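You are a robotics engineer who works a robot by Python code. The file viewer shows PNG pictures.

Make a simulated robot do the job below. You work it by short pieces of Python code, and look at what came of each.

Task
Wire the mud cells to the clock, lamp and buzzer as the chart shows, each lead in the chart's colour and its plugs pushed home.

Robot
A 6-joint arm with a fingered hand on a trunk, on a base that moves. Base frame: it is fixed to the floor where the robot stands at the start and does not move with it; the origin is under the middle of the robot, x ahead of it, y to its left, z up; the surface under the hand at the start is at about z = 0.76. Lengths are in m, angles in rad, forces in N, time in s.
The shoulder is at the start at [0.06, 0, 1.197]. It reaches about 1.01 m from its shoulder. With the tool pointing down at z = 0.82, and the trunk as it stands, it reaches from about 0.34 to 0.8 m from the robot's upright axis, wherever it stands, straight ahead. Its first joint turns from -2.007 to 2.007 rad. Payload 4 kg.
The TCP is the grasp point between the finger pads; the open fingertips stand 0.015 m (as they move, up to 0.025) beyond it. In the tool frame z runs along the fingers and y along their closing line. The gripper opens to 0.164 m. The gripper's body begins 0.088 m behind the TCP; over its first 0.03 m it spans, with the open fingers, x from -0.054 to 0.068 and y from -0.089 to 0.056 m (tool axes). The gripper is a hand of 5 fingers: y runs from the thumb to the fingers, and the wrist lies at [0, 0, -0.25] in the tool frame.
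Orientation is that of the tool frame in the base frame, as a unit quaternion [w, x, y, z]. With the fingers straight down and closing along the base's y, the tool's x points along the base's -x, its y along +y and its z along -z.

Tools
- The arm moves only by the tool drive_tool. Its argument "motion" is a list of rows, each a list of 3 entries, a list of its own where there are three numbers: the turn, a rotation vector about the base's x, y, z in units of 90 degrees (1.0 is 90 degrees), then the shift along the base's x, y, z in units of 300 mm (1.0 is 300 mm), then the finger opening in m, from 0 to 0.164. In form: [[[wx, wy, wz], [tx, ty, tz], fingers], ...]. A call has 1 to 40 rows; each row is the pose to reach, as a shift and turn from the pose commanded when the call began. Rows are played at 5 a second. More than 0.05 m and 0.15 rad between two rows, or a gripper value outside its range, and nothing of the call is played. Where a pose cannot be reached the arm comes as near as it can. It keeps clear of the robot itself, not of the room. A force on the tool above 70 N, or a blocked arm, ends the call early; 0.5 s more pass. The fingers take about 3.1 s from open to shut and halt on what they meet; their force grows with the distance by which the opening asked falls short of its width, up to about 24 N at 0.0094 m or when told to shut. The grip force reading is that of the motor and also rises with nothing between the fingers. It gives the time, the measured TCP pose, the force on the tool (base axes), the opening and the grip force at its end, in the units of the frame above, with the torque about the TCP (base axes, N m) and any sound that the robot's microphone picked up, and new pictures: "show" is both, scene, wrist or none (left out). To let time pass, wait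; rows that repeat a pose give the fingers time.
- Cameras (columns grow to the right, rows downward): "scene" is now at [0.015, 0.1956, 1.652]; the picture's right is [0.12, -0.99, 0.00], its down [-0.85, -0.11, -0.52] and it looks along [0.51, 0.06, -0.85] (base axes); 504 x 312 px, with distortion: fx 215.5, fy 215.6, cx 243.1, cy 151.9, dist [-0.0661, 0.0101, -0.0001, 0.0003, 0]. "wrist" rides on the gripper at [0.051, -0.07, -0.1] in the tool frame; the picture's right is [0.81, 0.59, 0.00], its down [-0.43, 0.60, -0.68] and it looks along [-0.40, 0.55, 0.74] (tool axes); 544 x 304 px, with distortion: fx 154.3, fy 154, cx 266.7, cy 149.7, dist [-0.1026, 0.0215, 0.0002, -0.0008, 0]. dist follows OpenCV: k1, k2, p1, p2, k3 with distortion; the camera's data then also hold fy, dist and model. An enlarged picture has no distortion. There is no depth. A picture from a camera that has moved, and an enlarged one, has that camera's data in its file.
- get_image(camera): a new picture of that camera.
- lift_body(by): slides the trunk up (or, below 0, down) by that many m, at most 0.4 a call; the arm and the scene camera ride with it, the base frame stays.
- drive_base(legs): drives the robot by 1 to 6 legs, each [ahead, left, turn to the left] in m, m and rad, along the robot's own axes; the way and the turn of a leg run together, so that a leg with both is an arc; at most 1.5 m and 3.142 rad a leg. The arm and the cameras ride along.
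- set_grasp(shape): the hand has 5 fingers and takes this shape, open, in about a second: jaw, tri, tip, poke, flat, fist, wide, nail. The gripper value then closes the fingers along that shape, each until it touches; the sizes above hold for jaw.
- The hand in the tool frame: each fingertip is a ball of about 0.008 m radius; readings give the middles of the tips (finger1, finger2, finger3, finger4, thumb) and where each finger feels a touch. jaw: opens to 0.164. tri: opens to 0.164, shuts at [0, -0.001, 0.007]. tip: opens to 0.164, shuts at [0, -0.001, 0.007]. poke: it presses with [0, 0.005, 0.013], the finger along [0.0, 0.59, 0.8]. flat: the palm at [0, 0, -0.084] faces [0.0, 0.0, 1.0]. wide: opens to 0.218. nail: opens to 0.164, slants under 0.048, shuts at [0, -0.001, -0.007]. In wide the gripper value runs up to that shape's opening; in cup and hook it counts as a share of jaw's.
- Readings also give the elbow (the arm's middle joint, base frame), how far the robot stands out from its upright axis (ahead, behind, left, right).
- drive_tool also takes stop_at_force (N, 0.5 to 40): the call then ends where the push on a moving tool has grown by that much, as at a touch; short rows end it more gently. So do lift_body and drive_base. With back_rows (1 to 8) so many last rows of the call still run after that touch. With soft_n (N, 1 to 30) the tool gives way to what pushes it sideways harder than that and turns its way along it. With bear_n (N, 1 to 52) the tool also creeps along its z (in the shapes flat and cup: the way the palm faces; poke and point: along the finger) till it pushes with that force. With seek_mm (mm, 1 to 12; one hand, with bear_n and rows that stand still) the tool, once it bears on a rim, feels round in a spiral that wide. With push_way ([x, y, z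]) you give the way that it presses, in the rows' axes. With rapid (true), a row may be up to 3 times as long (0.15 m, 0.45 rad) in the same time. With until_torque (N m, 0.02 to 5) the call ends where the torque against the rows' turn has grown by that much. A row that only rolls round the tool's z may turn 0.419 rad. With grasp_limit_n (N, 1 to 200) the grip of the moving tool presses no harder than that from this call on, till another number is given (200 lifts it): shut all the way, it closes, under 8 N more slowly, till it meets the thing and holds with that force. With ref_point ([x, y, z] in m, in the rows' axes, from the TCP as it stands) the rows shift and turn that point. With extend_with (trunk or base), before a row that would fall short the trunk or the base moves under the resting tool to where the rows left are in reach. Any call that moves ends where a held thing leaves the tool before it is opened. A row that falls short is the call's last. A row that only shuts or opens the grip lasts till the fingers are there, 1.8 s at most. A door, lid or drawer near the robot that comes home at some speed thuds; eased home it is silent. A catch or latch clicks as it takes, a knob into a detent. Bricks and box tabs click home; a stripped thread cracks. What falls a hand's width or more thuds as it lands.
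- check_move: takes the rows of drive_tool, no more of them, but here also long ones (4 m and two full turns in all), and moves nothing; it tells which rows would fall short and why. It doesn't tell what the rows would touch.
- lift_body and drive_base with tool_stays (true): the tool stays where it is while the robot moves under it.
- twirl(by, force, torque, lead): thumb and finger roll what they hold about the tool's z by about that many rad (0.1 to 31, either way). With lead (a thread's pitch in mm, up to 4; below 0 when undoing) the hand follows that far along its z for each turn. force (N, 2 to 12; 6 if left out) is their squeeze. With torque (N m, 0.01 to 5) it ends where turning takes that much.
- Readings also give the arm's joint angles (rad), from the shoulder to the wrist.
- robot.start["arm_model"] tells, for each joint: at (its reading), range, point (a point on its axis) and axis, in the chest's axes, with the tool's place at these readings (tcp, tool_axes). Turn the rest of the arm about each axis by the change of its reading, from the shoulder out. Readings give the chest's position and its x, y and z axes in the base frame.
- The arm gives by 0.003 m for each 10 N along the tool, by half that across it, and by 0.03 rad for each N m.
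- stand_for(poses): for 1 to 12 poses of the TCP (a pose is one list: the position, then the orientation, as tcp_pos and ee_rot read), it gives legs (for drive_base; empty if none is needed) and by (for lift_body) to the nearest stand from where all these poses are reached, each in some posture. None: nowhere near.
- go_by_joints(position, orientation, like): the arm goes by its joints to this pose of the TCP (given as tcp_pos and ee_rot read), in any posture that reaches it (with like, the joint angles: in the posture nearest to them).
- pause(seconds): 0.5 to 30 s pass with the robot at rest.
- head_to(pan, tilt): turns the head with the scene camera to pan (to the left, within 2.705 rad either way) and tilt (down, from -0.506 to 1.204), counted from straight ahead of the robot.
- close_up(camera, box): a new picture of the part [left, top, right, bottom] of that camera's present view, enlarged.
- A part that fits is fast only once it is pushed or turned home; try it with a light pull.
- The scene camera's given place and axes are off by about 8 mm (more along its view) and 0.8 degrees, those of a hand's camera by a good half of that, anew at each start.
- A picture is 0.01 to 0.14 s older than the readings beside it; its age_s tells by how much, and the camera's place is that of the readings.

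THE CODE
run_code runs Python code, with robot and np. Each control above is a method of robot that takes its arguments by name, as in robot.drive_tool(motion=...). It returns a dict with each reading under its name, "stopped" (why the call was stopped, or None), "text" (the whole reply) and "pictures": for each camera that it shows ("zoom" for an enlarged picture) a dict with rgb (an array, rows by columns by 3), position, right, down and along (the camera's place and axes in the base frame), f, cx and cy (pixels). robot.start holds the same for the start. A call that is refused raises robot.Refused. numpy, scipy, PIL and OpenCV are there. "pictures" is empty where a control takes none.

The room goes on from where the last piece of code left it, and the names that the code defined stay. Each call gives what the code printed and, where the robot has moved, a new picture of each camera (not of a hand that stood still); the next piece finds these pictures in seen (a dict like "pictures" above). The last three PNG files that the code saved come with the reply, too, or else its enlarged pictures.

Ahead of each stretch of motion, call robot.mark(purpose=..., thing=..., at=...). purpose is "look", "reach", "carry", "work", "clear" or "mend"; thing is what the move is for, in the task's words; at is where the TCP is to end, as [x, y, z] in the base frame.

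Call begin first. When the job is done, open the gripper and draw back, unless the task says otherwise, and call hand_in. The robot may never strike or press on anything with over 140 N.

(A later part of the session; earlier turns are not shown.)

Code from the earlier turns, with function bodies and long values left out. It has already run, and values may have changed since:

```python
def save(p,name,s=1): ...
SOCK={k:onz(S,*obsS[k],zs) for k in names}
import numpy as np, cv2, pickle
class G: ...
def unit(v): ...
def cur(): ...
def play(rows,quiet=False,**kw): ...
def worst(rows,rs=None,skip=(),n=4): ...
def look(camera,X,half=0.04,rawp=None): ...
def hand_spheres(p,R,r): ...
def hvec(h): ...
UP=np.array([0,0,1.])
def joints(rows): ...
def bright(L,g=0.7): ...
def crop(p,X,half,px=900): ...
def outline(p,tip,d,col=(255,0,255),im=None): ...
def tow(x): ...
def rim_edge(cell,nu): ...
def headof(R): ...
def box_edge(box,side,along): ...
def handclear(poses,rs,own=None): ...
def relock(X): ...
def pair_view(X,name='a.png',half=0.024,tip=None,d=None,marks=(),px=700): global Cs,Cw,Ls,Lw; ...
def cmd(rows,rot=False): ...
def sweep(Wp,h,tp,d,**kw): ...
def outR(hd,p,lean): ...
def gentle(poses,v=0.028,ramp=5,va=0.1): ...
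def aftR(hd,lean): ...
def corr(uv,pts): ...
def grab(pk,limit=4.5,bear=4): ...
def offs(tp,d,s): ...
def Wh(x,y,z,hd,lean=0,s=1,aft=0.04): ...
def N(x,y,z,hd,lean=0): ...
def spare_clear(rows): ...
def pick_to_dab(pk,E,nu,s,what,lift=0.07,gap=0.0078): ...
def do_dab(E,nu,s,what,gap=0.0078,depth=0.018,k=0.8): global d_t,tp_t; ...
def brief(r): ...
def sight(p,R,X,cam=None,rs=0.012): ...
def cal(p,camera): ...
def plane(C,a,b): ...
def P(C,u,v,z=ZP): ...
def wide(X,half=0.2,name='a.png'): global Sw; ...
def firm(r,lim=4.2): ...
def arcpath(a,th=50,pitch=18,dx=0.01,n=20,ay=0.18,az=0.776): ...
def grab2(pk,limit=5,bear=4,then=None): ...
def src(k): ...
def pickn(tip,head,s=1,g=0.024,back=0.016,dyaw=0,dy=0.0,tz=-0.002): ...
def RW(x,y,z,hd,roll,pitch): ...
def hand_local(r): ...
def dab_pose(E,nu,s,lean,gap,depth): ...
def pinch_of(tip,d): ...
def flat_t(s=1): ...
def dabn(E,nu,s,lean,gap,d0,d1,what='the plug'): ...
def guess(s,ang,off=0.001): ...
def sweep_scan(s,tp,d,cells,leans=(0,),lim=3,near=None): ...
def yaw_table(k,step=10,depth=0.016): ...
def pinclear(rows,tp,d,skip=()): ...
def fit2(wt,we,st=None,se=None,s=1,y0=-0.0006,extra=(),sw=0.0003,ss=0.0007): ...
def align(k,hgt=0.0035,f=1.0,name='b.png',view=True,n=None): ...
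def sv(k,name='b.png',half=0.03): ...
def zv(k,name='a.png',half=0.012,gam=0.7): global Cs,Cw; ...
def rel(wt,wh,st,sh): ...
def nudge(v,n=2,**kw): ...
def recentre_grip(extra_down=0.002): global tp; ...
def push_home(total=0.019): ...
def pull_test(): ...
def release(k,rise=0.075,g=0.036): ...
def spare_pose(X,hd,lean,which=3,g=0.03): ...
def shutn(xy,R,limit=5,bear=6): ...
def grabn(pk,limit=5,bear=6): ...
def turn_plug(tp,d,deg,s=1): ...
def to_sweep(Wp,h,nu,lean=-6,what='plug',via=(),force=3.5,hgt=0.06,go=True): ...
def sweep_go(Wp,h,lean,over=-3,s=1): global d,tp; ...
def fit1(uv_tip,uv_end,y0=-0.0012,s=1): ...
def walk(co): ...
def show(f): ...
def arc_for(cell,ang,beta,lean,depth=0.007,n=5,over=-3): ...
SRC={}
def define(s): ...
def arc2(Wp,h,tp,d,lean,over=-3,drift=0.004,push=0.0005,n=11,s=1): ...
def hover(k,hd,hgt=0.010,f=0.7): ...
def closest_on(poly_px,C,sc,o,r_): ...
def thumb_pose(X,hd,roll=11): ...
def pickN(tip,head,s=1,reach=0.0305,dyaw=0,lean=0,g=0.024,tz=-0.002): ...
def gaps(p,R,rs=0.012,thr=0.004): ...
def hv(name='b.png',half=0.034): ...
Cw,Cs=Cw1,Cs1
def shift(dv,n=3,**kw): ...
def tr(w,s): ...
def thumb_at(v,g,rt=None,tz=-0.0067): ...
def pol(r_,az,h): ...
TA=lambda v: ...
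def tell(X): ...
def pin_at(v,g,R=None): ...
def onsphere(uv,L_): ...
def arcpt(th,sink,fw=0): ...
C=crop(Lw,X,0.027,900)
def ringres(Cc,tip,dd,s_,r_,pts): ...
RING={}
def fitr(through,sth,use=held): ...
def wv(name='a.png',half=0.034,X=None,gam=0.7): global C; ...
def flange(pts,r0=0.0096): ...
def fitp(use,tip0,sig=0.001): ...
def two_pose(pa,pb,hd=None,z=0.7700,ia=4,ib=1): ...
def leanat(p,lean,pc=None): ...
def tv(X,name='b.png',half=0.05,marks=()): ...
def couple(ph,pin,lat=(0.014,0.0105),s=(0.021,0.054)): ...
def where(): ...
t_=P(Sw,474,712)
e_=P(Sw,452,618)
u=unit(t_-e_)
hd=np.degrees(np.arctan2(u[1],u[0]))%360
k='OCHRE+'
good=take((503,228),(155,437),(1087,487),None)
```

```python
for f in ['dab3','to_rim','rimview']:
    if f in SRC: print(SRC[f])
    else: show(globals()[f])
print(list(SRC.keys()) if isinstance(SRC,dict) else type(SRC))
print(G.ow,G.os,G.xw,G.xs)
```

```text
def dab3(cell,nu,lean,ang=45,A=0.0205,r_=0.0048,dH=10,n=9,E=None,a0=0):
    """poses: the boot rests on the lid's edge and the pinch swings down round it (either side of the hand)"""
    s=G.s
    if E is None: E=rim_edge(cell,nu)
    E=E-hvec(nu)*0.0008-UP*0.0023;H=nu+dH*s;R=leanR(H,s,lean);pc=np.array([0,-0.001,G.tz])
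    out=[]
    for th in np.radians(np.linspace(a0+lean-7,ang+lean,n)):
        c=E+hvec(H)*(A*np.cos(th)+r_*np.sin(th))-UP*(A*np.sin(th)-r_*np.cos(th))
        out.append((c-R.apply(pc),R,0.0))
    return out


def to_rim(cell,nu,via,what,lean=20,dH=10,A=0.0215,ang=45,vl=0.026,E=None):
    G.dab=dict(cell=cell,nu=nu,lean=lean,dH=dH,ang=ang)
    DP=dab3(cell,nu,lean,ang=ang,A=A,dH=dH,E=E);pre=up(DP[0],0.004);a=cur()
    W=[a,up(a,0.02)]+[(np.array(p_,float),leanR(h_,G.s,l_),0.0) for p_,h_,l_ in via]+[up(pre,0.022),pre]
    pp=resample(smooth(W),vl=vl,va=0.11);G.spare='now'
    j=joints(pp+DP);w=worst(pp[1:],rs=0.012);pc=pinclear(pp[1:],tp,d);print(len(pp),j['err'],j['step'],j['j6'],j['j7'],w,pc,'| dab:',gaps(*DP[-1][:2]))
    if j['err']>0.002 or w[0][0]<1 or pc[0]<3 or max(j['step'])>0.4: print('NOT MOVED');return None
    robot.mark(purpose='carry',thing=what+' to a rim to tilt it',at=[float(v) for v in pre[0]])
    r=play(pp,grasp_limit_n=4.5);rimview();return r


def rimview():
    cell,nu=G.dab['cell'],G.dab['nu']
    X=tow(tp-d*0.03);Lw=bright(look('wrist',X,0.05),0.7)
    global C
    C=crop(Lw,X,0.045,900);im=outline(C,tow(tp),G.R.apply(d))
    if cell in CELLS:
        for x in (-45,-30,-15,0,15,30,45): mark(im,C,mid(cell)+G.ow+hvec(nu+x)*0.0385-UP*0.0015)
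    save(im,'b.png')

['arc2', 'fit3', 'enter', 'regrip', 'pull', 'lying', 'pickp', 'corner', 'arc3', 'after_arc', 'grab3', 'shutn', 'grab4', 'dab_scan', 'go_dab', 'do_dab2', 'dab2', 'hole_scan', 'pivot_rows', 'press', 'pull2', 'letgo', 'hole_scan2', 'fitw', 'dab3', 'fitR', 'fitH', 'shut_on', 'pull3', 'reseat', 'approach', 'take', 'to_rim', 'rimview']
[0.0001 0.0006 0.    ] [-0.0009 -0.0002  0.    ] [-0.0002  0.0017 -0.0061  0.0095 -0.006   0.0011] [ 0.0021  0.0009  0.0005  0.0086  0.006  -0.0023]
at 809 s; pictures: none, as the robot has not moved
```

```python
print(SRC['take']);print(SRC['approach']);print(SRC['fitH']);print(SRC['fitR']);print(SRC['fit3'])
nu=159
E=rim_edge('CHALK',nu)+G.ow-0.002*hvec(nu)
DP=dab3('CHALK',nu,20,ang=45,A=0.0205,dH=11,E=E)
G.spare='now'
for p in DP: print(p[0].round(4), gaps(*p[:2]))
print(cur(),joints(DP))
rimview()
```

```text
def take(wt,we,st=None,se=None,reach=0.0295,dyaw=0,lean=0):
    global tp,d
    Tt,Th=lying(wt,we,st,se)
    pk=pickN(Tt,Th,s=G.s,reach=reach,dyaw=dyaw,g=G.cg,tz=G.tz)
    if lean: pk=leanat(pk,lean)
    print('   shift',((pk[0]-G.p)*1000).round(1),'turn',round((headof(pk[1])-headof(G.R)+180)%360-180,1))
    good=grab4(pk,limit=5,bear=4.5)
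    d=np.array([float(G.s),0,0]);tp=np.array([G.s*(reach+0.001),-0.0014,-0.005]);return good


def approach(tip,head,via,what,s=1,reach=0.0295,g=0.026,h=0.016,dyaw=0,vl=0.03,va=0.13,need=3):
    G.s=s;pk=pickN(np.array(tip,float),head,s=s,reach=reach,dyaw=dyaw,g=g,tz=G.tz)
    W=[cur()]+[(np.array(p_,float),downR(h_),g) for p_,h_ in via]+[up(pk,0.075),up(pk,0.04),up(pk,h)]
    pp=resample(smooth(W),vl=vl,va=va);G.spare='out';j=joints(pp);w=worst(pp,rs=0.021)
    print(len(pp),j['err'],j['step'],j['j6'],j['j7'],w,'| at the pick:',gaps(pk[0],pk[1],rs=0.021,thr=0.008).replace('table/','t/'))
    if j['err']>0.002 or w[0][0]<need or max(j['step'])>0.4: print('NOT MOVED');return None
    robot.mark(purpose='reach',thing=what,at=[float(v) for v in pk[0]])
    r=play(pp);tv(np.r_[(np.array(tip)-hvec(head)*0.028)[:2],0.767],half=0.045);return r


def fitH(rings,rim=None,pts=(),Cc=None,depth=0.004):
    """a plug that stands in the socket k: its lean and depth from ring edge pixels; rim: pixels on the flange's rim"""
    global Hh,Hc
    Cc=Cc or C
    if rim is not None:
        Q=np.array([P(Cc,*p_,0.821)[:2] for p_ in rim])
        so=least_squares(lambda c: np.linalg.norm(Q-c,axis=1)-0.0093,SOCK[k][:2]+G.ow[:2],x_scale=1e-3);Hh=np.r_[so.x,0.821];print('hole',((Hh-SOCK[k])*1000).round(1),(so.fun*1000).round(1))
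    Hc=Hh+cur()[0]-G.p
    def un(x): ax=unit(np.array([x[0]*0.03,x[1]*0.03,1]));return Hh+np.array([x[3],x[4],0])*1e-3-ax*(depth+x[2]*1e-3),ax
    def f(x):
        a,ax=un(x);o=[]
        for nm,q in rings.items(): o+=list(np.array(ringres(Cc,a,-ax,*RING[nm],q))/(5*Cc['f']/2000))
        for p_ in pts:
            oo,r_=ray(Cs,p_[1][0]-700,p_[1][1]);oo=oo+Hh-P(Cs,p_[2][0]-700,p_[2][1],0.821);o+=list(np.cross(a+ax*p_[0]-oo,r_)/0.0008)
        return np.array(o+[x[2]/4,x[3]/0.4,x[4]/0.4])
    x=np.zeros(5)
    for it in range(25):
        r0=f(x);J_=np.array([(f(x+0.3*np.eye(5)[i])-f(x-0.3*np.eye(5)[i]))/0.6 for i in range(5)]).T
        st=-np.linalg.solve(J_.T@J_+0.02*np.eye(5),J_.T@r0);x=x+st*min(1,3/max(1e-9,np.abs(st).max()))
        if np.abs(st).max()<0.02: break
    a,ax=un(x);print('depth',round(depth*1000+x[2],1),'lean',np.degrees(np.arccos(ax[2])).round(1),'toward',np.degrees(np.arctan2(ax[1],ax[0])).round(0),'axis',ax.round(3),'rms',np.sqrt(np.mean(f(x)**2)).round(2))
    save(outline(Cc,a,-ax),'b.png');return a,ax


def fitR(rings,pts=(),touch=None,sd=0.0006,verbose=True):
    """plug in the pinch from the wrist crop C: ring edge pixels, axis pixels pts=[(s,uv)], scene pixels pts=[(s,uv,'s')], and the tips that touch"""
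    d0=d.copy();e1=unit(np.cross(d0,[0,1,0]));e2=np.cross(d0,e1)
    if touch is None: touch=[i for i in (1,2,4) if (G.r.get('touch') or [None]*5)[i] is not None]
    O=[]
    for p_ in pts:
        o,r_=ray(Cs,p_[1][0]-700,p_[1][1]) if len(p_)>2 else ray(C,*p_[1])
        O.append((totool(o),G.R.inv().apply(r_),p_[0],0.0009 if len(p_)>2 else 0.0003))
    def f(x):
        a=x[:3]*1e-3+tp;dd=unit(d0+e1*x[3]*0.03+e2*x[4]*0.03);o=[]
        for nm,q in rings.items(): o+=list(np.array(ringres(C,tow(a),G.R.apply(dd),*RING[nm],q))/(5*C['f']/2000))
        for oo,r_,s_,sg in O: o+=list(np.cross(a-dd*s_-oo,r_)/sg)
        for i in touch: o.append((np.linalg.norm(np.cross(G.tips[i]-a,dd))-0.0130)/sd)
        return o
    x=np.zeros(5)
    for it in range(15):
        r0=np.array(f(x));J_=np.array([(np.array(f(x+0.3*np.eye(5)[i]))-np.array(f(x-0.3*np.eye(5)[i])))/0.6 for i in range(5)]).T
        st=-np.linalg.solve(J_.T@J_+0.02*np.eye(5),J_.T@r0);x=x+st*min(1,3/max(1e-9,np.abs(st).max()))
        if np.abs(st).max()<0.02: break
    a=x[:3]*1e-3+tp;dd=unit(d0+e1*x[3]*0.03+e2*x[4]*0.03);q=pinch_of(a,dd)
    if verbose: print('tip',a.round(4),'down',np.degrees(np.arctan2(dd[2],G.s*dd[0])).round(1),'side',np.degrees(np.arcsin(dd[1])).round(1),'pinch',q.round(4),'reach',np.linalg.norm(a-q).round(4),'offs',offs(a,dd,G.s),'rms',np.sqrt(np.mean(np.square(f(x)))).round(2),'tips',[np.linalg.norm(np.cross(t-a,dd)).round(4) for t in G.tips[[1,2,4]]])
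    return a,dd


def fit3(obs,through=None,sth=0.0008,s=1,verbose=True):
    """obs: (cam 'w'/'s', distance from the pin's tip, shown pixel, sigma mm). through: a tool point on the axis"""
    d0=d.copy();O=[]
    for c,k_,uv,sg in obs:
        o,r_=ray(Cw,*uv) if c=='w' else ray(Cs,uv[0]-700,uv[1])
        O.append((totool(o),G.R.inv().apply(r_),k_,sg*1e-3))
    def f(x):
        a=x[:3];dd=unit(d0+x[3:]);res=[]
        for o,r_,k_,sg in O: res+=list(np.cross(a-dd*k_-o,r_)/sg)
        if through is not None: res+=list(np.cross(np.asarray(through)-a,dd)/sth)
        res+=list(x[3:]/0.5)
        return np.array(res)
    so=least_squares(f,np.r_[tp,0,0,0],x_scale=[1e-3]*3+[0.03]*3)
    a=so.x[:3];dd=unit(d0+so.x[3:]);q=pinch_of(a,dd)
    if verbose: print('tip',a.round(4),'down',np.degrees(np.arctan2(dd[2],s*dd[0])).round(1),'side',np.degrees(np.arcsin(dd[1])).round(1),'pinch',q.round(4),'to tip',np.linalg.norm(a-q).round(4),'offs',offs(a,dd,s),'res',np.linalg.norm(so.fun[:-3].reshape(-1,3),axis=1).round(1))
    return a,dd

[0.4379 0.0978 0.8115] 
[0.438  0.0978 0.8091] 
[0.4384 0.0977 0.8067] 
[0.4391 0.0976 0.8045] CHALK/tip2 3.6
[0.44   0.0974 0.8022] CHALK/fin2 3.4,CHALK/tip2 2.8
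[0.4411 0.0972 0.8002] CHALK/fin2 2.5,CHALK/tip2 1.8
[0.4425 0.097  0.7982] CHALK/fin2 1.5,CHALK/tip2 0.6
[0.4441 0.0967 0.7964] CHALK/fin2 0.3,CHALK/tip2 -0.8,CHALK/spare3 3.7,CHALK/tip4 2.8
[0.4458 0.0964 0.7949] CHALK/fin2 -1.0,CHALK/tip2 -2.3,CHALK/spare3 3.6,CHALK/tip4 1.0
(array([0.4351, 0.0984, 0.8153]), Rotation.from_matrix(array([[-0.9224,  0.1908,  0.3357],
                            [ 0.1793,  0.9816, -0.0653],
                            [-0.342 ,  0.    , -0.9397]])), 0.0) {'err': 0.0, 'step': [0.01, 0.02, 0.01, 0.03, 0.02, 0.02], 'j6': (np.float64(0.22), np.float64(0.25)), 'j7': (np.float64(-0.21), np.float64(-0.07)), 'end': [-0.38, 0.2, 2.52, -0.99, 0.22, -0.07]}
at 809 s; pictures: b.png
```

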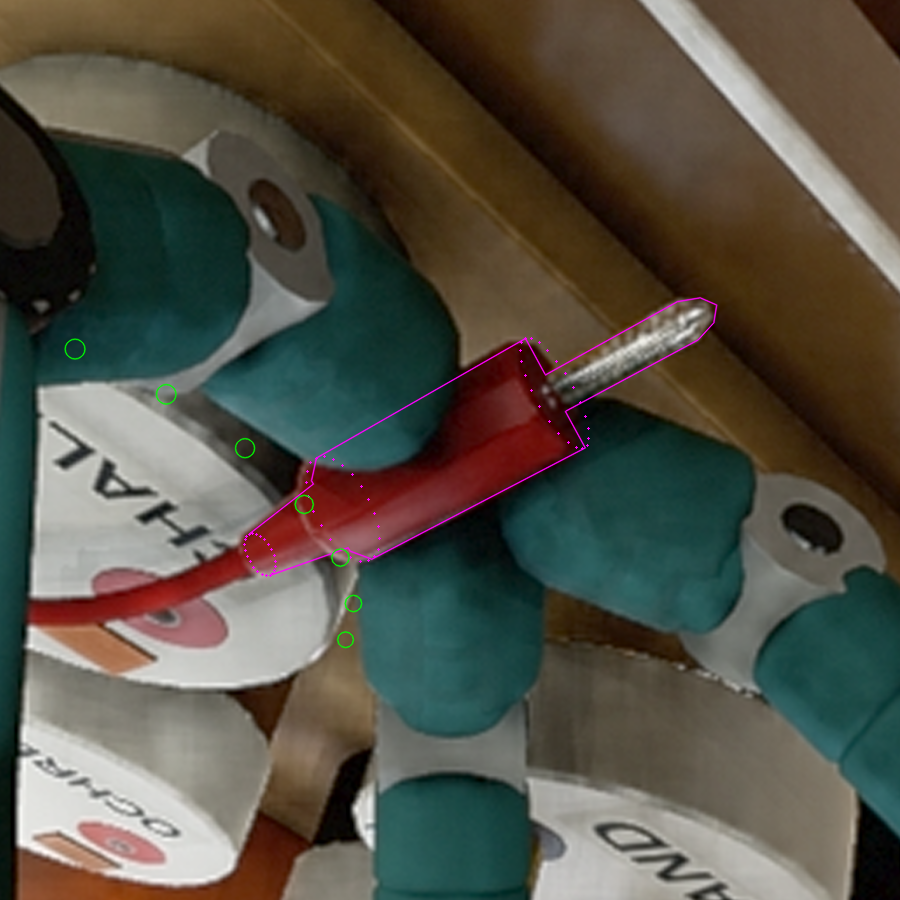

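```python
robot.mark(purpose='work',thing='tilt the red plug on the rim of CHALK',at=[float(v) for v in DP[-1][0]])
r=play(cmd(DP,rot=True),stop_at_force=6,grasp_limit_n=4.0)
rimview()
```

```text
811.3  tcp [0.4442, 0.0971, 0.7958] F [0.3, 0.2, -0.1] gap 0.0118 3.5 touch [None, [0.0065, 0.0041, -0.0066], [-0.0061, 0.0054, -0.0108], None, [0.001, -0.0068, -0.0094]]  j [-0.39, 0.19, 2.53, -1.0, 0.22, -0.04]
    off target mm [-1.3  0.9 -1. ] deg [ 0.12  0.1  -0.07]
at 811 s; pictures: scene, wrist, b.png
```

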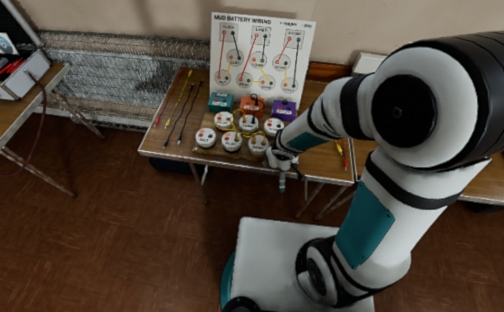

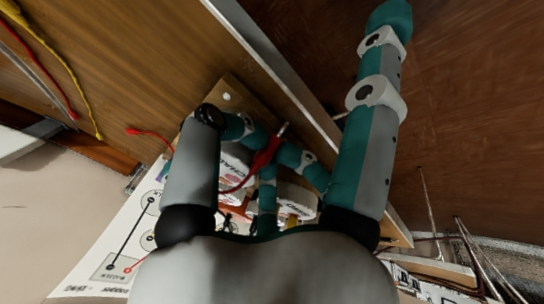

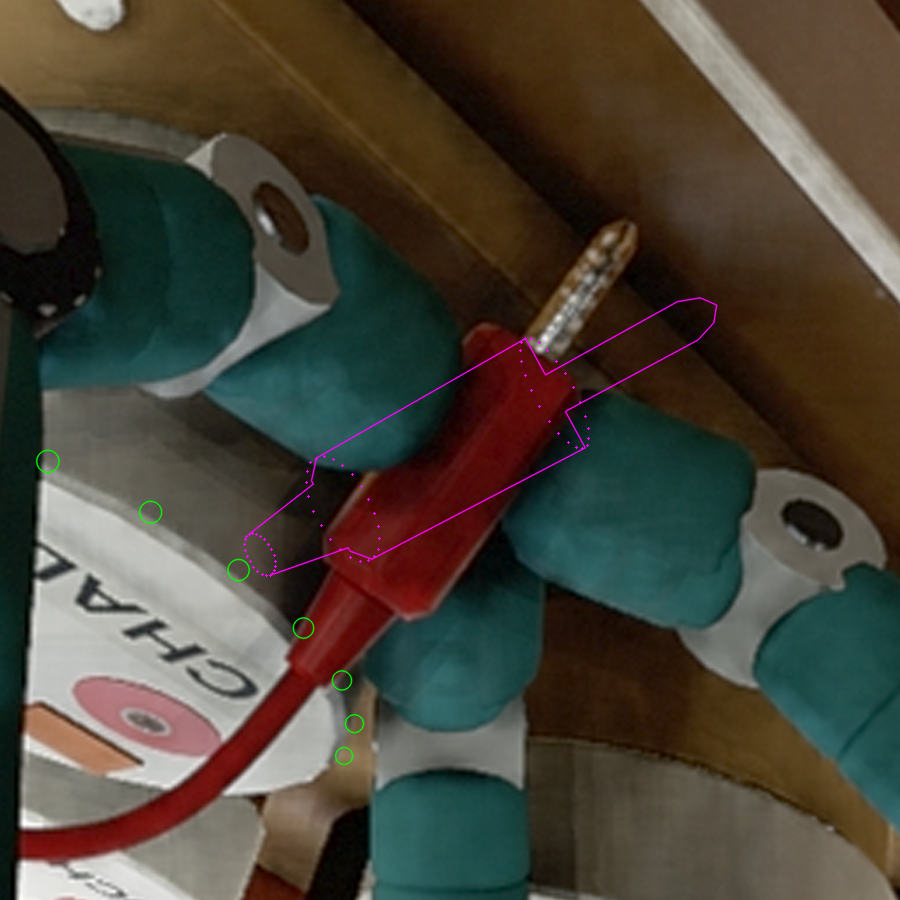

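```python
Cw=C
a_,d_=fitw((628,222),(305,672))
print(RING)
a2,d2=fitR({'bot':[(470,328),(579,398)]} if False else {},pts=[(0.0,(628,222)),(0.0553,(305,672)),(0.0175,(541,353))]) if False else (None,None)
save(outline(C,tow(a_),G.R.apply(d_)),'b.png')
```

```text
tip [ 0.0239 -0.0023  0.0142] len 0.0563 down 43.5 side -1.5 pinch [-0.0001 -0.0014 -0.0086] to tip 0.033 offs -0.7
{'bot': array([0.019 , 0.0065]), 'sh': array([0.0433, 0.0061]), 'bb': array([0.0456, 0.0042]), 'be': array([0.0555, 0.0025])}
at 811 s; pictures: b.png
```

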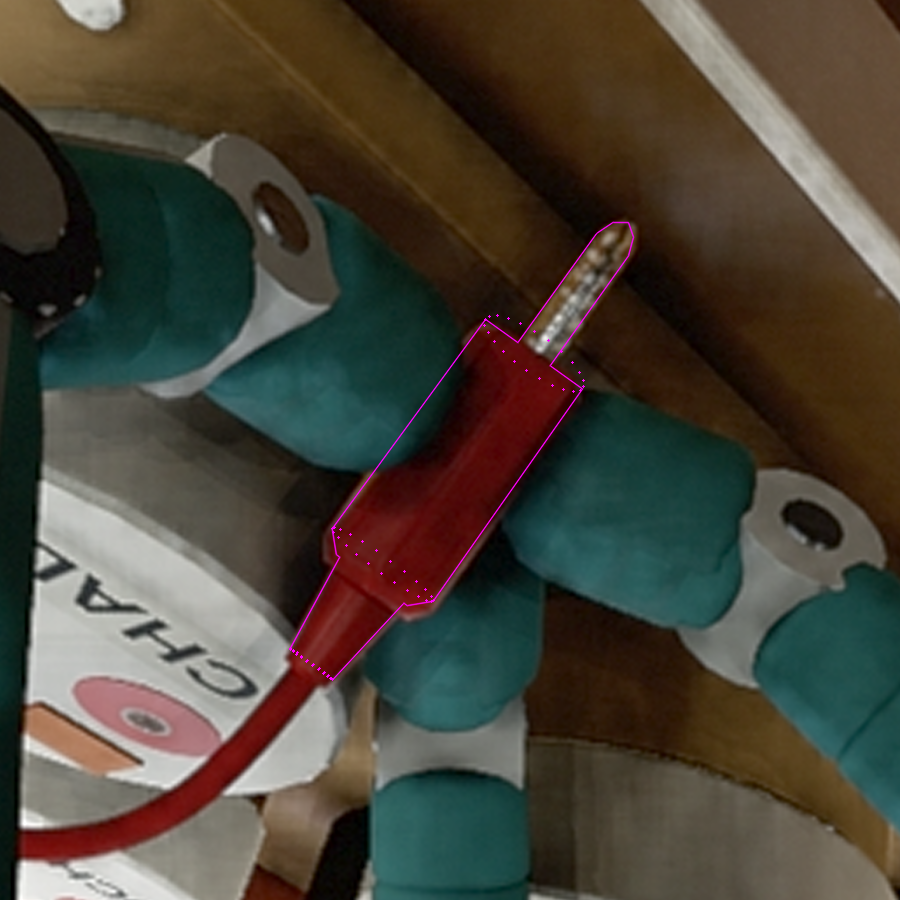

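```python
tp,d=a_,d_
for f in ['zv','rel','sv','hv','wide','pinclear','handclear','leanR','sight','fixgrip','relock','flange','tr']:
    show(globals()[f])
print(SOCK['OCHRE+'])
W=seen['wrist']
print(P(W,128,131,0.767),P(W,141,132,0.767))
```

```text
def zv (k, name='a.png', half=0.012, gam=0.7) : X=((SOCK[k]+G.ow)+(UP*0.004)); pair_view(X,name,half=half); save(np.hstack([bright(Cw,gam)['rgb'],bright(Cs,gam)['rgb']]),name); return

def rel (wt, wh, st, sh) : H=(SOCK[k]+G.ow); rs=[]; L144: for ((Cw,wt,wh),(Cs,((st[0]-700),st[1]),((sh[0]-700),sh[1]))); U=it; C=U0; t=U1; hh=U2; append H[2]; sh_=(H-onz(*[C]+hh,**)); U=ray(*[C]+t,**); o=U0; dr=U1; rs.append(((o+sh_),dr)); >L144; L270: U=tri(rs); X=U0; e=U1; print('tip - hole mm',((X-H)*1000).round(2),'miss',np.round((e[0]*1000),2),'model',((tow(tp)-H)*1000).round(1)); return (X-H)

def sv (k, name='b.png', half=0.03) : pair_view(((SOCK[k]+G.ow)+(UP*0.02)),name,half=half,tip=tow(tp),d=G.R.apply(d),marks=[(SOCK[k]+G.ow)]); print('tip - socket',(((tow(tp)-SOCK[k])-G.ow)*1000).round(1),'dir',G.R.apply(d).round(3)); return

def hv (name='b.png', half=0.034) : d_=globals()['d']; t_=globals()['tp']; pair_view(tow((t_-(d_*0.027))),name,half=half,tip=tow(t_),d=G.R.apply(d_)); return

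def wide (X, half=0.2, name='a.png') : X=np.array(X,float); Sw=crop(bright(look('scene',X,half),0.8),X,half,1000); save(Sw['rgb'],name); return

def pinclear (rows, tp, d, skip=()) : MAKE_FUNCTION; SET_FUNCTION_ATTRIBUTE; return <code>(enumerate(rows)())

def handclear (poses, rs, own=None) : best=(99, '', ''); L10: for poses; U=it; p=U0; R=U1; g=U2; U=hand_spheres(p,R,rs); C=U0; Rr=U1; L=U2; L96: for []; l=it; append l.startswith('tip'); >L96; L138: l=L; tipm=~(np.array); L206: for sdf_all(C).items(); U=it; k=U0; d=U1; d=(d-Rr); if_false (k(==)own)>L290; d=np.where((tipm|(d>0.001)),9,d); L290: i=d.argmin(); if_true ((d[i]*1000)(<)best[0])>L354; >L206; L354: best=(round((float(d[i])*1000),1),k,L[i]); >L206; L420: >L10; L428: return best; l=?

def leanR (h, s, lean) : if_false (s(>)0)>L190; return (Rot.from_rotvec((np.cross(UP,hvec(h))*np.radians(lean)))*downR(h)); L190: return (?*?((h+180)))

def sight (p, R, X, cam=None, rs=0.012) : if_not_none cam>L40; >L42; L40: L42: cam=cam; U=hand_spheres(p,R,rs); C=U0; Rr=U1; L=U2; u=unit((cam-X)); t=np.clip(((C-X)@u),0,1); d=(np.linalg.norm(((C-X)-(t[(slice(None,None),None)]*u)),axis=1)-Rr); i=d.argmin(); return (round((float(d[i])*1000)),L[i])

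def fixgrip (rows) : out=[]; last=G.cg; L60: for enumerate(rows); U=it; i=U0; U=U1; p=U0; R=U1; g=U2; gf=rows[-1][2]; if_true (abs((g-last))(<)0.0035)>L182; if_false (0(<)abs((gf-g)))>L178; if_false (abs((gf-g))(<)0.0035)>L226; >L182; L178: >L226; L182: if_false (i(<)(len(rows)-1))>L222; >L224; L222: L224: g=gf; L226: out.append((p,R,g)); last=g; >L60; L272: last; return out

def relock (X) : a=local_off(X,'wrist'); b=local_off(X,'scene'); if_none a>L78; G.ow=a; L78: if_none b>L106; G.os=b; L106: if_not_none a>L128; >L166; L128: L166: if_not_none b>L178; >L216; L178: L216: None((a*1000).round(1),'os',None,(b*1000).round(1)); return G.ow

def flange (pts, r0=0.0096) : L50: for []; p_=it; append 0.821; append P(*[C]+p_,**)[:2]; >L50; L102: p_=pts; Q=?(np.array); MAKE_FUNCTION; SET_FUNCTION_ATTRIBUTE; so=(Q,r0)(<code>,(SOCK[k][:2]+G.ow[:2]),x_scale=0.001); return (np.r_[(so.x,0.821)],so.fun); least_squares; p_=?

def tr (w, s) : U=tri([ray(*[Cw]+w,**),ray(Cs,(s[0]-700),s[1])]); X=U0; e_=U1; return (X,round((e_[0]*1000),1))

[0.588  0.1469 0.821 ]
[ 0.6811 -0.0282  0.767 ] [ 0.6535 -0.0092  0.767 ]
at 811 s; pictures: none, as the robot has not moved
```

```python
X=np.array([0.66,-0.02,0.767])
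Lw=bright(look('wrist',X,0.12),0.7);Ct=crop(Lw,X,0.12,900);save(Ct['rgb'],'a.png')
```

```text
at 811 s; pictures: a.png
```

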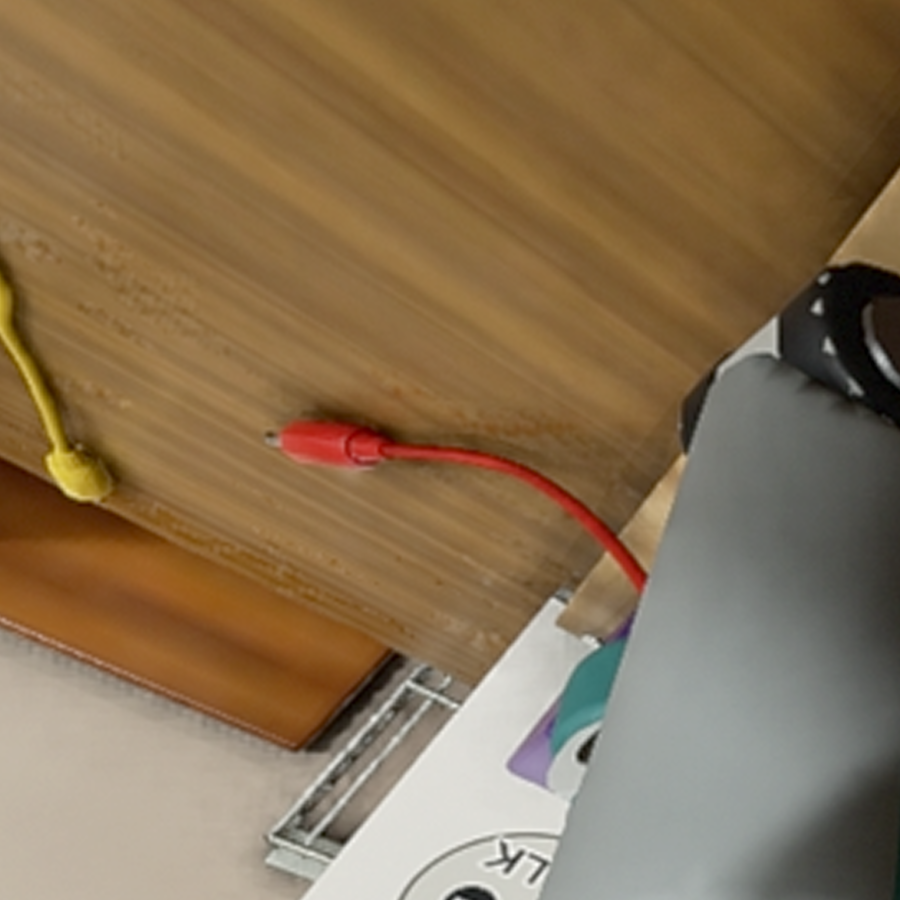

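```python
print(P(Ct,267,438,0.765),P(Ct,385,451,0.766))
define('''
def hole_pose(k,head,lean,h=0.005,back=0.0):
    R=leanR(head,G.s,lean);w=R.apply(d)
    # the heading asked for is the plug's own
    hw=np.degrees(np.arctan2(w[1],w[0]));R=Rot.from_rotvec(UP*np.radians((head-hw+180)%360-180))*R
    return (SOCK[k]+G.ow+UP*h-hvec(head)*back-R.apply(tp),R,0.0)
''')
define('''
def to_hole(head,lean,via,what,h=0.005,out=0.004,rise=0.05,go=True,vl=0.024,need=0.5):
    a=cur();pre=hole_pose(k,head,lean,h);nu=G.dab['nu']
    a1=(a[0]+hvec(nu)*out+UP*0.004,a[1],0.0);a2=(a[0]+hvec(nu)*(out+0.002)+UP*rise,a[1],0.0)
    W=[a,a1,a2]+[(np.array(p_,float),leanR(h_,G.s,l_),0.0) for p_,h_,l_ in via]+[up(pre,0.025),up(pre,0.008),pre]
    pp=resample(smooth(W),vl=vl,va=0.11);G.spare='now'
    j=joints(pp);w=worst(pp[3:],rs=0.012);pc=pinclear(pp[3:-3],tp,d);print(len(pp),j['err'],j['step'],j['j6'],j['j7'],w,pc,'| end:',gaps(*pre[:2]),pre[0].round(4),'sight',sight(pre[0],pre[1],SOCK[k]+UP*0.003))
    if not go or j['err']>0.002 or w[0][0]<need or pc[0]<3 or max(j['step'])>0.4: print('NOT MOVED');return None
    robot.mark(purpose='carry',thing=what,at=[float(v) for v in pre[0]])
    r=play(pp,grasp_limit_n=4.5);zv(k,'a.png');return r
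''')
hole_scan2('OCHRE+',1,hps=range(84,126,6),ang=43,lean=18)
to_hole(102,18,[((0.47,0.10,0.885),155,19),((0.55,0.125,0.89),115,18)],'red plug to OCHRE+',go=False)
```

```text
[ 0.7369 -0.0696  0.765 ] [ 0.6902 -0.0364  0.766 ]
OCHRE+ s 1 | 102: 3(LOAM) end 2(LOAM,+0) see 8
16 0.0 [0.01, 0.07, 0.09, 0.17, 0.09, 0.18] (np.float64(0.24), np.float64(0.99)) (np.float64(-0.43), np.float64(0.47)) [(-9.4, 'plug SAND+', 'spare0', 8), (-2.2, 'LOAM', 'spare0', 12), (15.4, 'SAND', 'spare0', 12), (16.2, 'plug SAND-', 'spare0', 7)] (28.0, 'CHALK', 0) | end: LOAM/spare0 -2.2 [0.5931 0.1297 0.8469] sight (6, 'fin4')
NOT MOVED
at 811 s; pictures: none, as the robot has not moved
```

```python
show(hand_spheres);show(worst)
print(G.tips.round(4))
for ln in (12,14,16,18,20):
    for hd in (96,102,108,114):
        p=hole_pose(k,hd,ln,h=-0.002);G.spare='now'
        print(ln,hd,round(headof(p[1]),1),np.degrees(np.arcsin(-p[1].apply(d)[2])).round(1),handclear([p],0.012),(p[0]+p[1].apply(G.tips[0])).round(3),sight(p[0]+UP*0.006,p[1],SOCK[k]+UP*0.003))
```

```text
def hand_spheres (p, R, r) : U=hand_local(r); C=U0; Rr=U1; L=U2; return ((np.asarray(p)+R.apply(C)),Rr,L)

def worst (rows, rs=None, skip=(), n=4) : best={}; L28: for enumerate(rows); U=it; i=U0; U=U1; p=U0; R=U1; g=U2; if_not_none rs>L80; >L82; L80: L82: L96: for p(R,((g/2)+0.008),rs,6,skip); U=it; d=U0; k=U1; l=U2; if_true (k not in best)>L144; if_true (d(<)best[k][0])>L144; >L96; L144: best[k]=(d,k,l,i); >L96; L160: >L28; L168: clear; return sorted(best.values())[:n]

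[[ 0.1047 -0.0339 -0.0033]
 [ 0.0075  0.0116 -0.0076]
 [-0.0073  0.0105 -0.0078]
 [-0.1005 -0.0321 -0.0017]
 [-0.0001 -0.0134 -0.0073]]
12 96 93.3 55.5 (-9.7, 'LOAM', 'spare0') [0.552 0.228 0.819] (8, 'fin4')
12 102 99.3 55.5 (-1.6, 'LOAM', 'spare0') [0.543 0.224 0.819] (13, 'fin4')
12 108 105.3 55.5 (6.5, 'LOAM', 'spare0') [0.536 0.219 0.819] (9, 'cam')
12 114 111.3 55.5 (-1.5, 'SAND', 'spare0') [0.529 0.213 0.819] (-1, 'cam')
14 96 93.2 57.5 (-9.9, 'LOAM', 'spare0') [0.552 0.228 0.816] (5, 'fin4')
14 102 99.2 57.5 (-1.8, 'LOAM', 'spare0') [0.544 0.224 0.816] (10, 'fin4')
14 108 105.2 57.5 (6.1, 'LOAM', 'spare0') [0.536 0.219 0.816] (13, 'cam')
14 114 111.2 57.5 (-1.3, 'SAND', 'spare0') [0.529 0.213 0.816] (3, 'cam')
16 96 93.0 59.5 (-10.1, 'LOAM', 'spare0') [0.552 0.228 0.814] (3, 'fin4')
16 102 99.0 59.5 (-2.5, 'LOAM', 'spare0') [0.544 0.224 0.814] (8, 'fin4')
16 108 105.0 59.5 (5.6, 'LOAM', 'spare0') [0.536 0.219 0.814] (13, 'fin4')
16 114 111.0 59.5 (-1.1, 'SAND', 'spare0') [0.529 0.213 0.814] (7, 'cam')
18 96 92.8 61.5 (-10.8, 'LOAM', 'spare0') [0.552 0.228 0.811] (1, 'fin4')
18 102 98.8 61.5 (-2.8, 'LOAM', 'spare0') [0.544 0.224 0.811] (6, 'fin4')
18 108 104.8 61.5 (5.3, 'LOAM', 'spare0') [0.536 0.219 0.811] (11, 'fin4')
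18 114 110.8 61.5 (-0.9, 'SAND', 'spare0') [0.529 0.213 0.811] (11, 'cam')
20 96 92.6 63.5 (-11.3, 'LOAM', 'spare0') [0.553 0.228 0.808] (-1, 'fin4')
20 102 98.6 63.5 (-3.3, 'LOAM', 'spare0') [0.545 0.224 0.808] (3, 'fin4')
20 108 104.6 63.5 (4.6, 'LOAM', 'spare0') [0.537 0.219 0.808] (8, 'fin4')
20 114 110.6 63.5 (-0.6, 'SAND', 'spare0') [0.53  0.213 0.808] (13, 'fin4')
at 811 s; pictures: none, as the robot has not moved
```

```python
via=[((0.485,0.085,0.875),165,12),((0.56,0.095,0.90),140,6),((0.595,0.12,0.895),110,10)]
to_hole(108,16,via,'red plug to OCHRE+',go=False)
wide((0.56,0.2,0.85),0.14)
```

```text
17 0.0 [0.05, 0.06, 0.1, 0.2, 0.1, 0.21] (np.float64(0.24), np.float64(0.95)) (np.float64(-0.83), np.float64(0.35)) [(6.1, 'LOAM', 'spare0', 13), (7.0, 'SAND', 'spare0', 13), (11.5, 'plug SAND-', 'spare0', 8), (18.3, 'plug SAND+', 'spare0', 9)] (20.7, 'CHALK', 0) | end:  [0.5952 0.1297 0.8462] sight (13, 'fin4')
NOT MOVED
at 811 s; pictures: a.png
```

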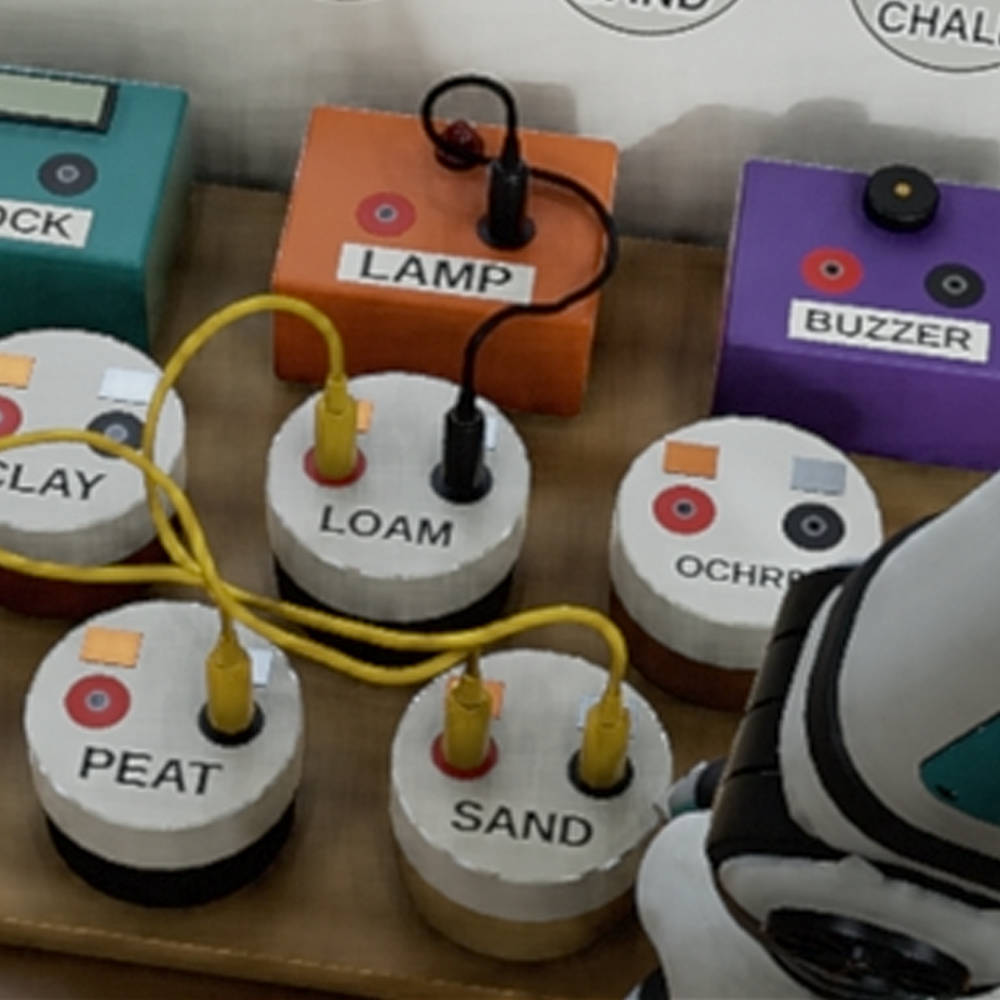

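```python
via=[((0.49,0.08,0.88),168,12),((0.575,0.09,0.92),145,5),((0.602,0.12,0.915),111,6)]
r=to_hole(108,16,via,'red plug to OCHRE+')
```

```text
19 0.0 [0.05, 0.06, 0.1, 0.2, 0.09, 0.23] (np.float64(0.24), np.float64(0.97)) (np.float64(-0.92), np.float64(0.35)) [(6.1, 'LOAM', 'spare0', 15), (7.0, 'SAND', 'spare0', 15), (22.1, 'OCHRE', 'tip1', 15), (27.1, 'plug LOAM-', 'spare0', 15)] (20.5, 'CHALK', 0) | end:  [0.5952 0.1297 0.8462] sight (13, 'fin4')
815.6  tcp [0.5947, 0.1311, 0.845] F [0.2, -0.3, 0.3] gap 0.0104 3.1 touch [None, [0.0051, 0.0052, -0.0058], [-0.0041, 0.0066, -0.0096], None, [0.0012, -0.0065, -0.0083]]  j [-0.38, 0.53, 1.77, -0.35, 0.9, 0.34]
    off target mm [-0.5  1.4 -1.2] deg [ 0.32  0.25 -0.11]
at 816 s; pictures: scene, wrist, a.png
```

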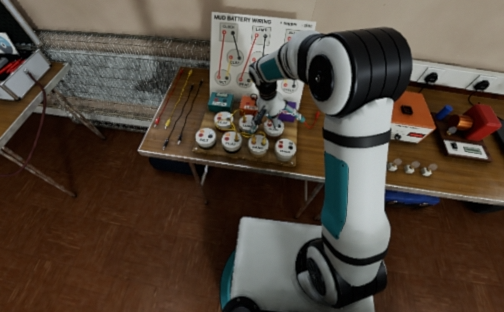

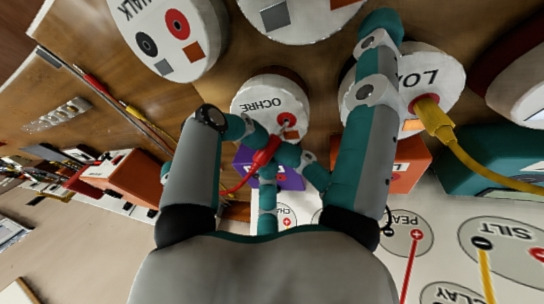

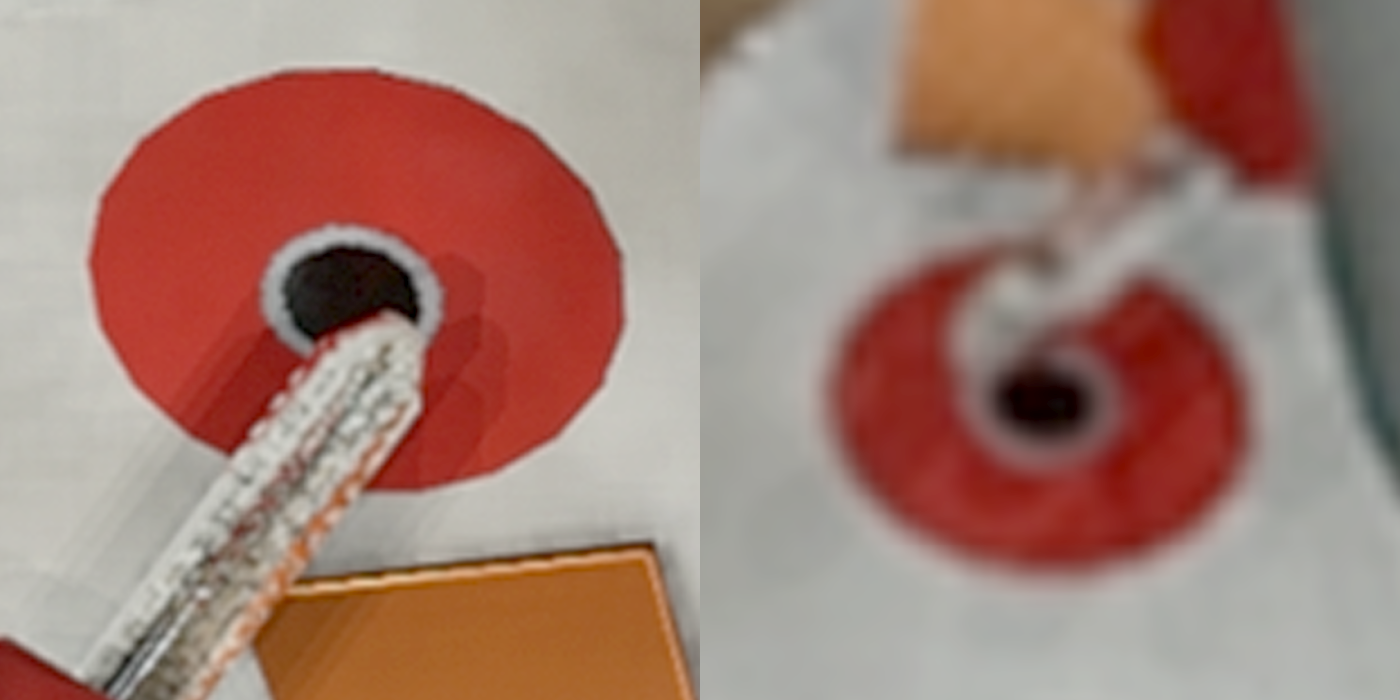

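```python
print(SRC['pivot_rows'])
e=rel((403,318),(352,292),(978,345),(1043,402))
e2=rel((385,345),(352,292),(995,322),(1043,402))
keep=(Cw,Cs)
wv()
```

```text
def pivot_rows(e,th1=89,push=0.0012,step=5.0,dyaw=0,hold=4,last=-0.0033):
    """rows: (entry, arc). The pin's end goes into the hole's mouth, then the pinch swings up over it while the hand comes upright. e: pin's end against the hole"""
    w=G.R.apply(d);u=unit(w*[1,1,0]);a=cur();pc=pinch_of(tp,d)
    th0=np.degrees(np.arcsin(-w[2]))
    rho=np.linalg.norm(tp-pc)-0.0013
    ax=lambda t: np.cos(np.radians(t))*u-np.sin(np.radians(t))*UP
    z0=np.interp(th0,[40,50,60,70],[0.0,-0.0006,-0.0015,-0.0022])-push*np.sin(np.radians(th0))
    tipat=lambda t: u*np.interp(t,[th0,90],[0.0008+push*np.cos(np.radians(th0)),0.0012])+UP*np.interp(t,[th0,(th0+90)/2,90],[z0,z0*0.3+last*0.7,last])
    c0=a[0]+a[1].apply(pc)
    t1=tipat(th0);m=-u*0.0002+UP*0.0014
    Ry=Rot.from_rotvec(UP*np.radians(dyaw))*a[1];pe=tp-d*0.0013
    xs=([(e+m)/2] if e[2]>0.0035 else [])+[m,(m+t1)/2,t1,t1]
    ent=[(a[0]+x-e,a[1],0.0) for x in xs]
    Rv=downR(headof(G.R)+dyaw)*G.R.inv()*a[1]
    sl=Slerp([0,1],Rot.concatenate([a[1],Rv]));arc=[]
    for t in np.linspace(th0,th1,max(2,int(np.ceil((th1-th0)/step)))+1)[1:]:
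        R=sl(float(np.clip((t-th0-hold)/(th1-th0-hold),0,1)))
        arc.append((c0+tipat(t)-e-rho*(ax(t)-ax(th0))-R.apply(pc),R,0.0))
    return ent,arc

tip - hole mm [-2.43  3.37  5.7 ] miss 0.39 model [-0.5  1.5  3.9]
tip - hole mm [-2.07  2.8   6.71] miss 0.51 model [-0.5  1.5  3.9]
at 816 s; pictures: a.png
```

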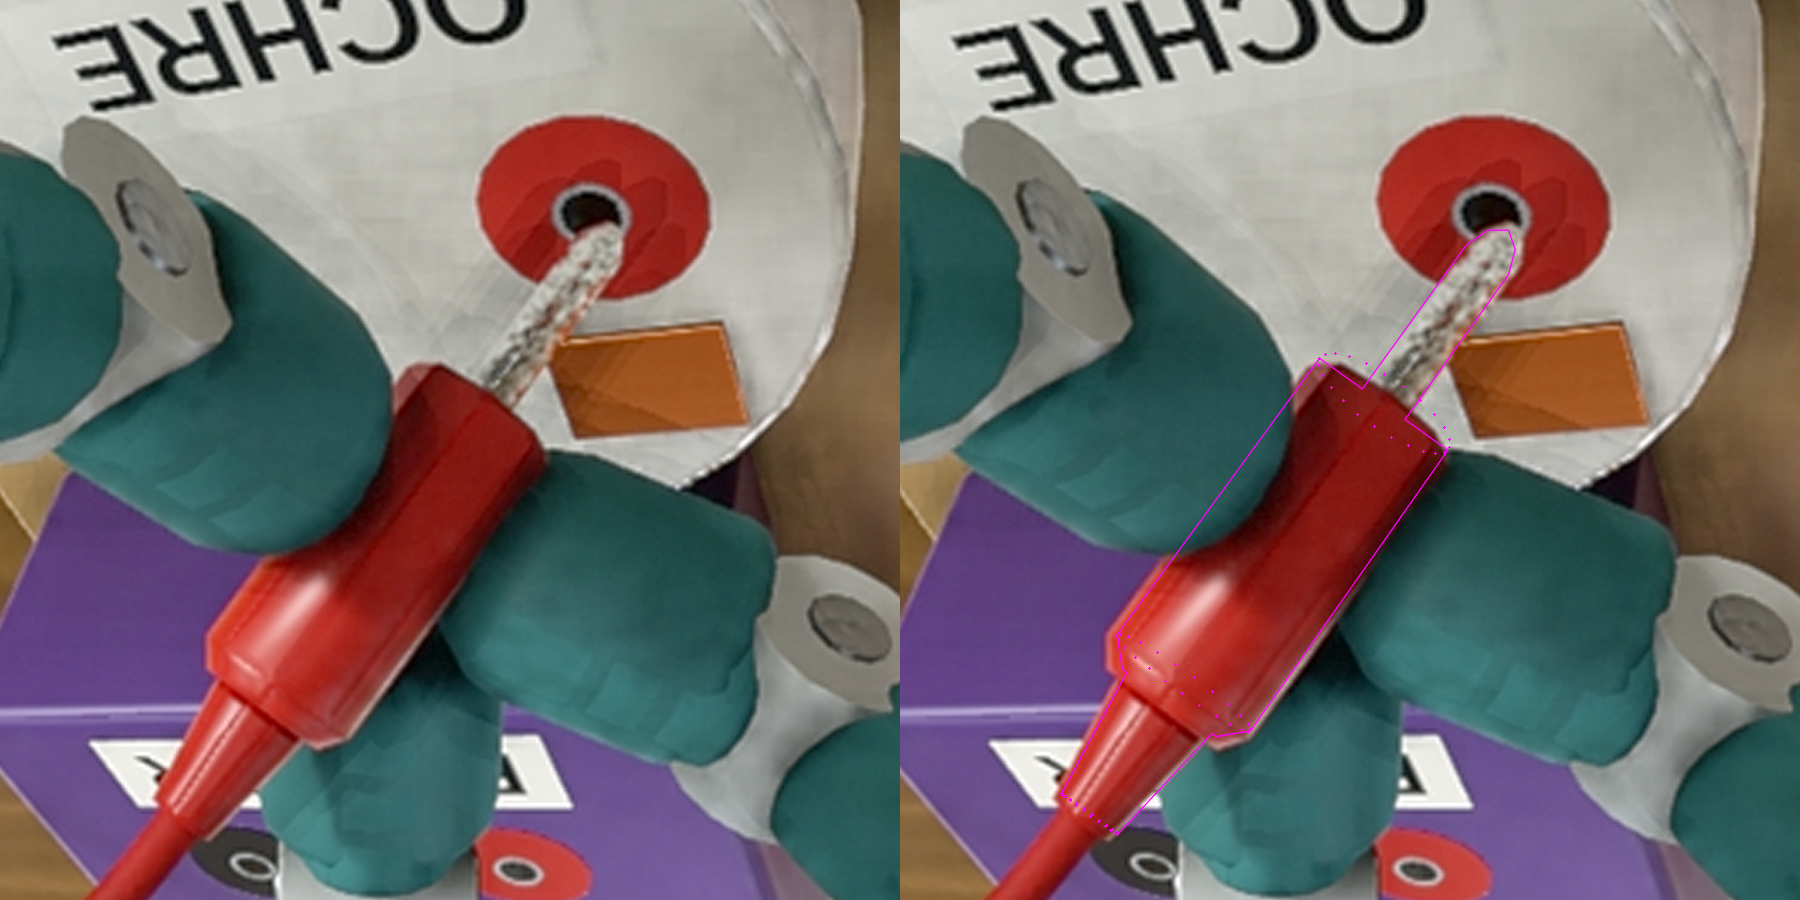

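```python
e=np.array([-2.15,2.75,6.8])*1e-3
ent,arc=pivot_rows(e,push=0.0)
robot.mark(purpose='carry',thing='red plug into OCHRE+',at=[float(v) for v in ent[-1][0]])
a=cur();m_=(ent[1][0]+UP*0.0008,ent[1][1],0.0)
r=play([(0.5*(a[0]+m_[0])+UP*0.001,a[1],0.0),m_,m_],stop_at_force=4)
zv(k,'a.png')
```

```text
816.3  tcp [0.5969, 0.1264, 0.8401] F [0.5, 0.3, 0.1] gap 0.0104 3.3 touch [None, [0.0055, 0.0054, -0.0057], [-0.0041, 0.0063, -0.0097], None, [0.0015, -0.0073, -0.0081]]  j [-0.37, 0.54, 1.77, -0.35, 0.89, 0.34]
    off target mm [-0.5 -0.3 -1.5] deg [ 0.31  0.26 -0.02]
at 816 s; pictures: scene, wrist, a.png
```

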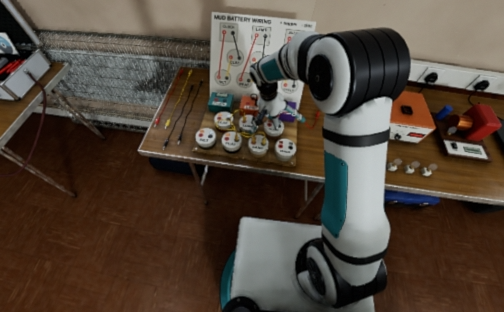

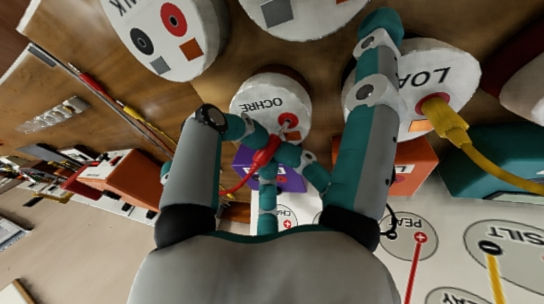

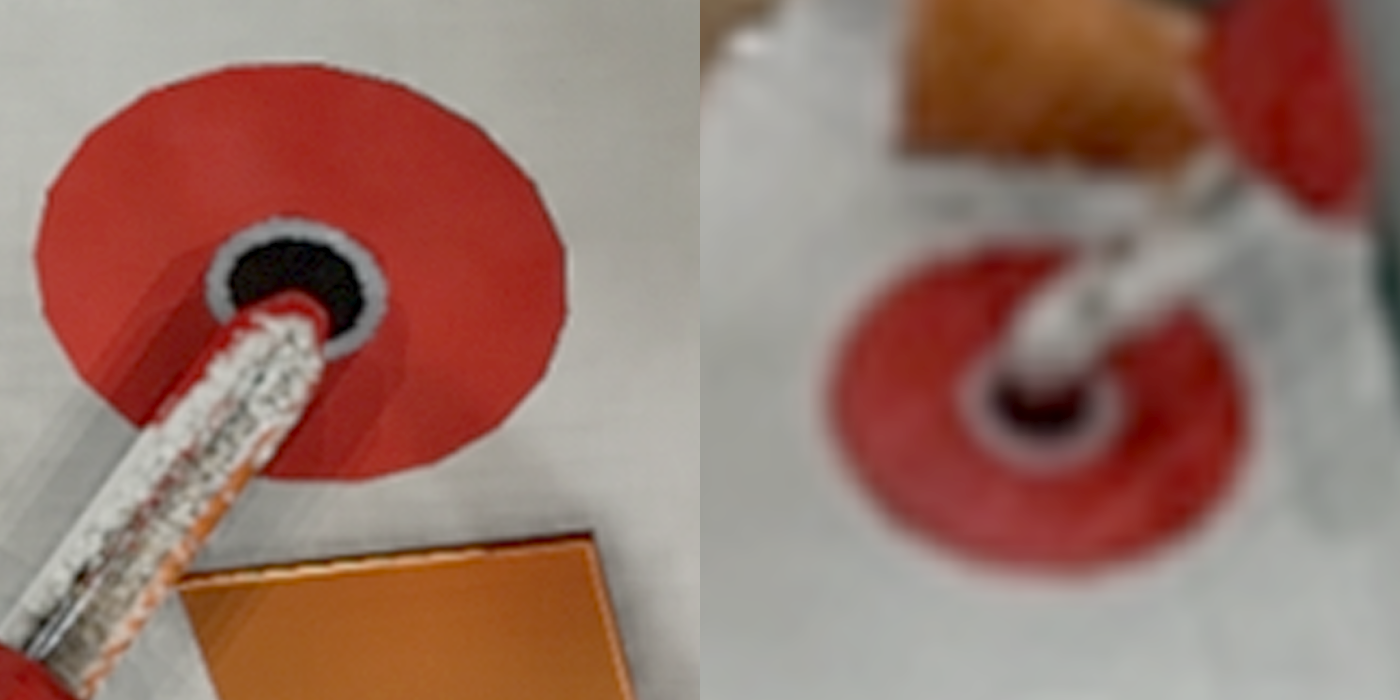

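```python
et=rel((303,296),(296,285),(1018,372),(1043,405))
e=rel((282,326),(296,285),(1040,348),(1043,405))
print(et-G.R.apply(d)*0.0013)
```

```text
tip - hole mm [-2.23  1.5   4.16] miss 0.37 model [ 1.6 -3.2 -1. ]
tip - hole mm [-1.6   0.69  4.96] miss 0.48 model [ 1.6 -3.2 -1. ]
[-0.002   0.0009  0.0053]
at 816 s; pictures: none, as the robot has not moved
```

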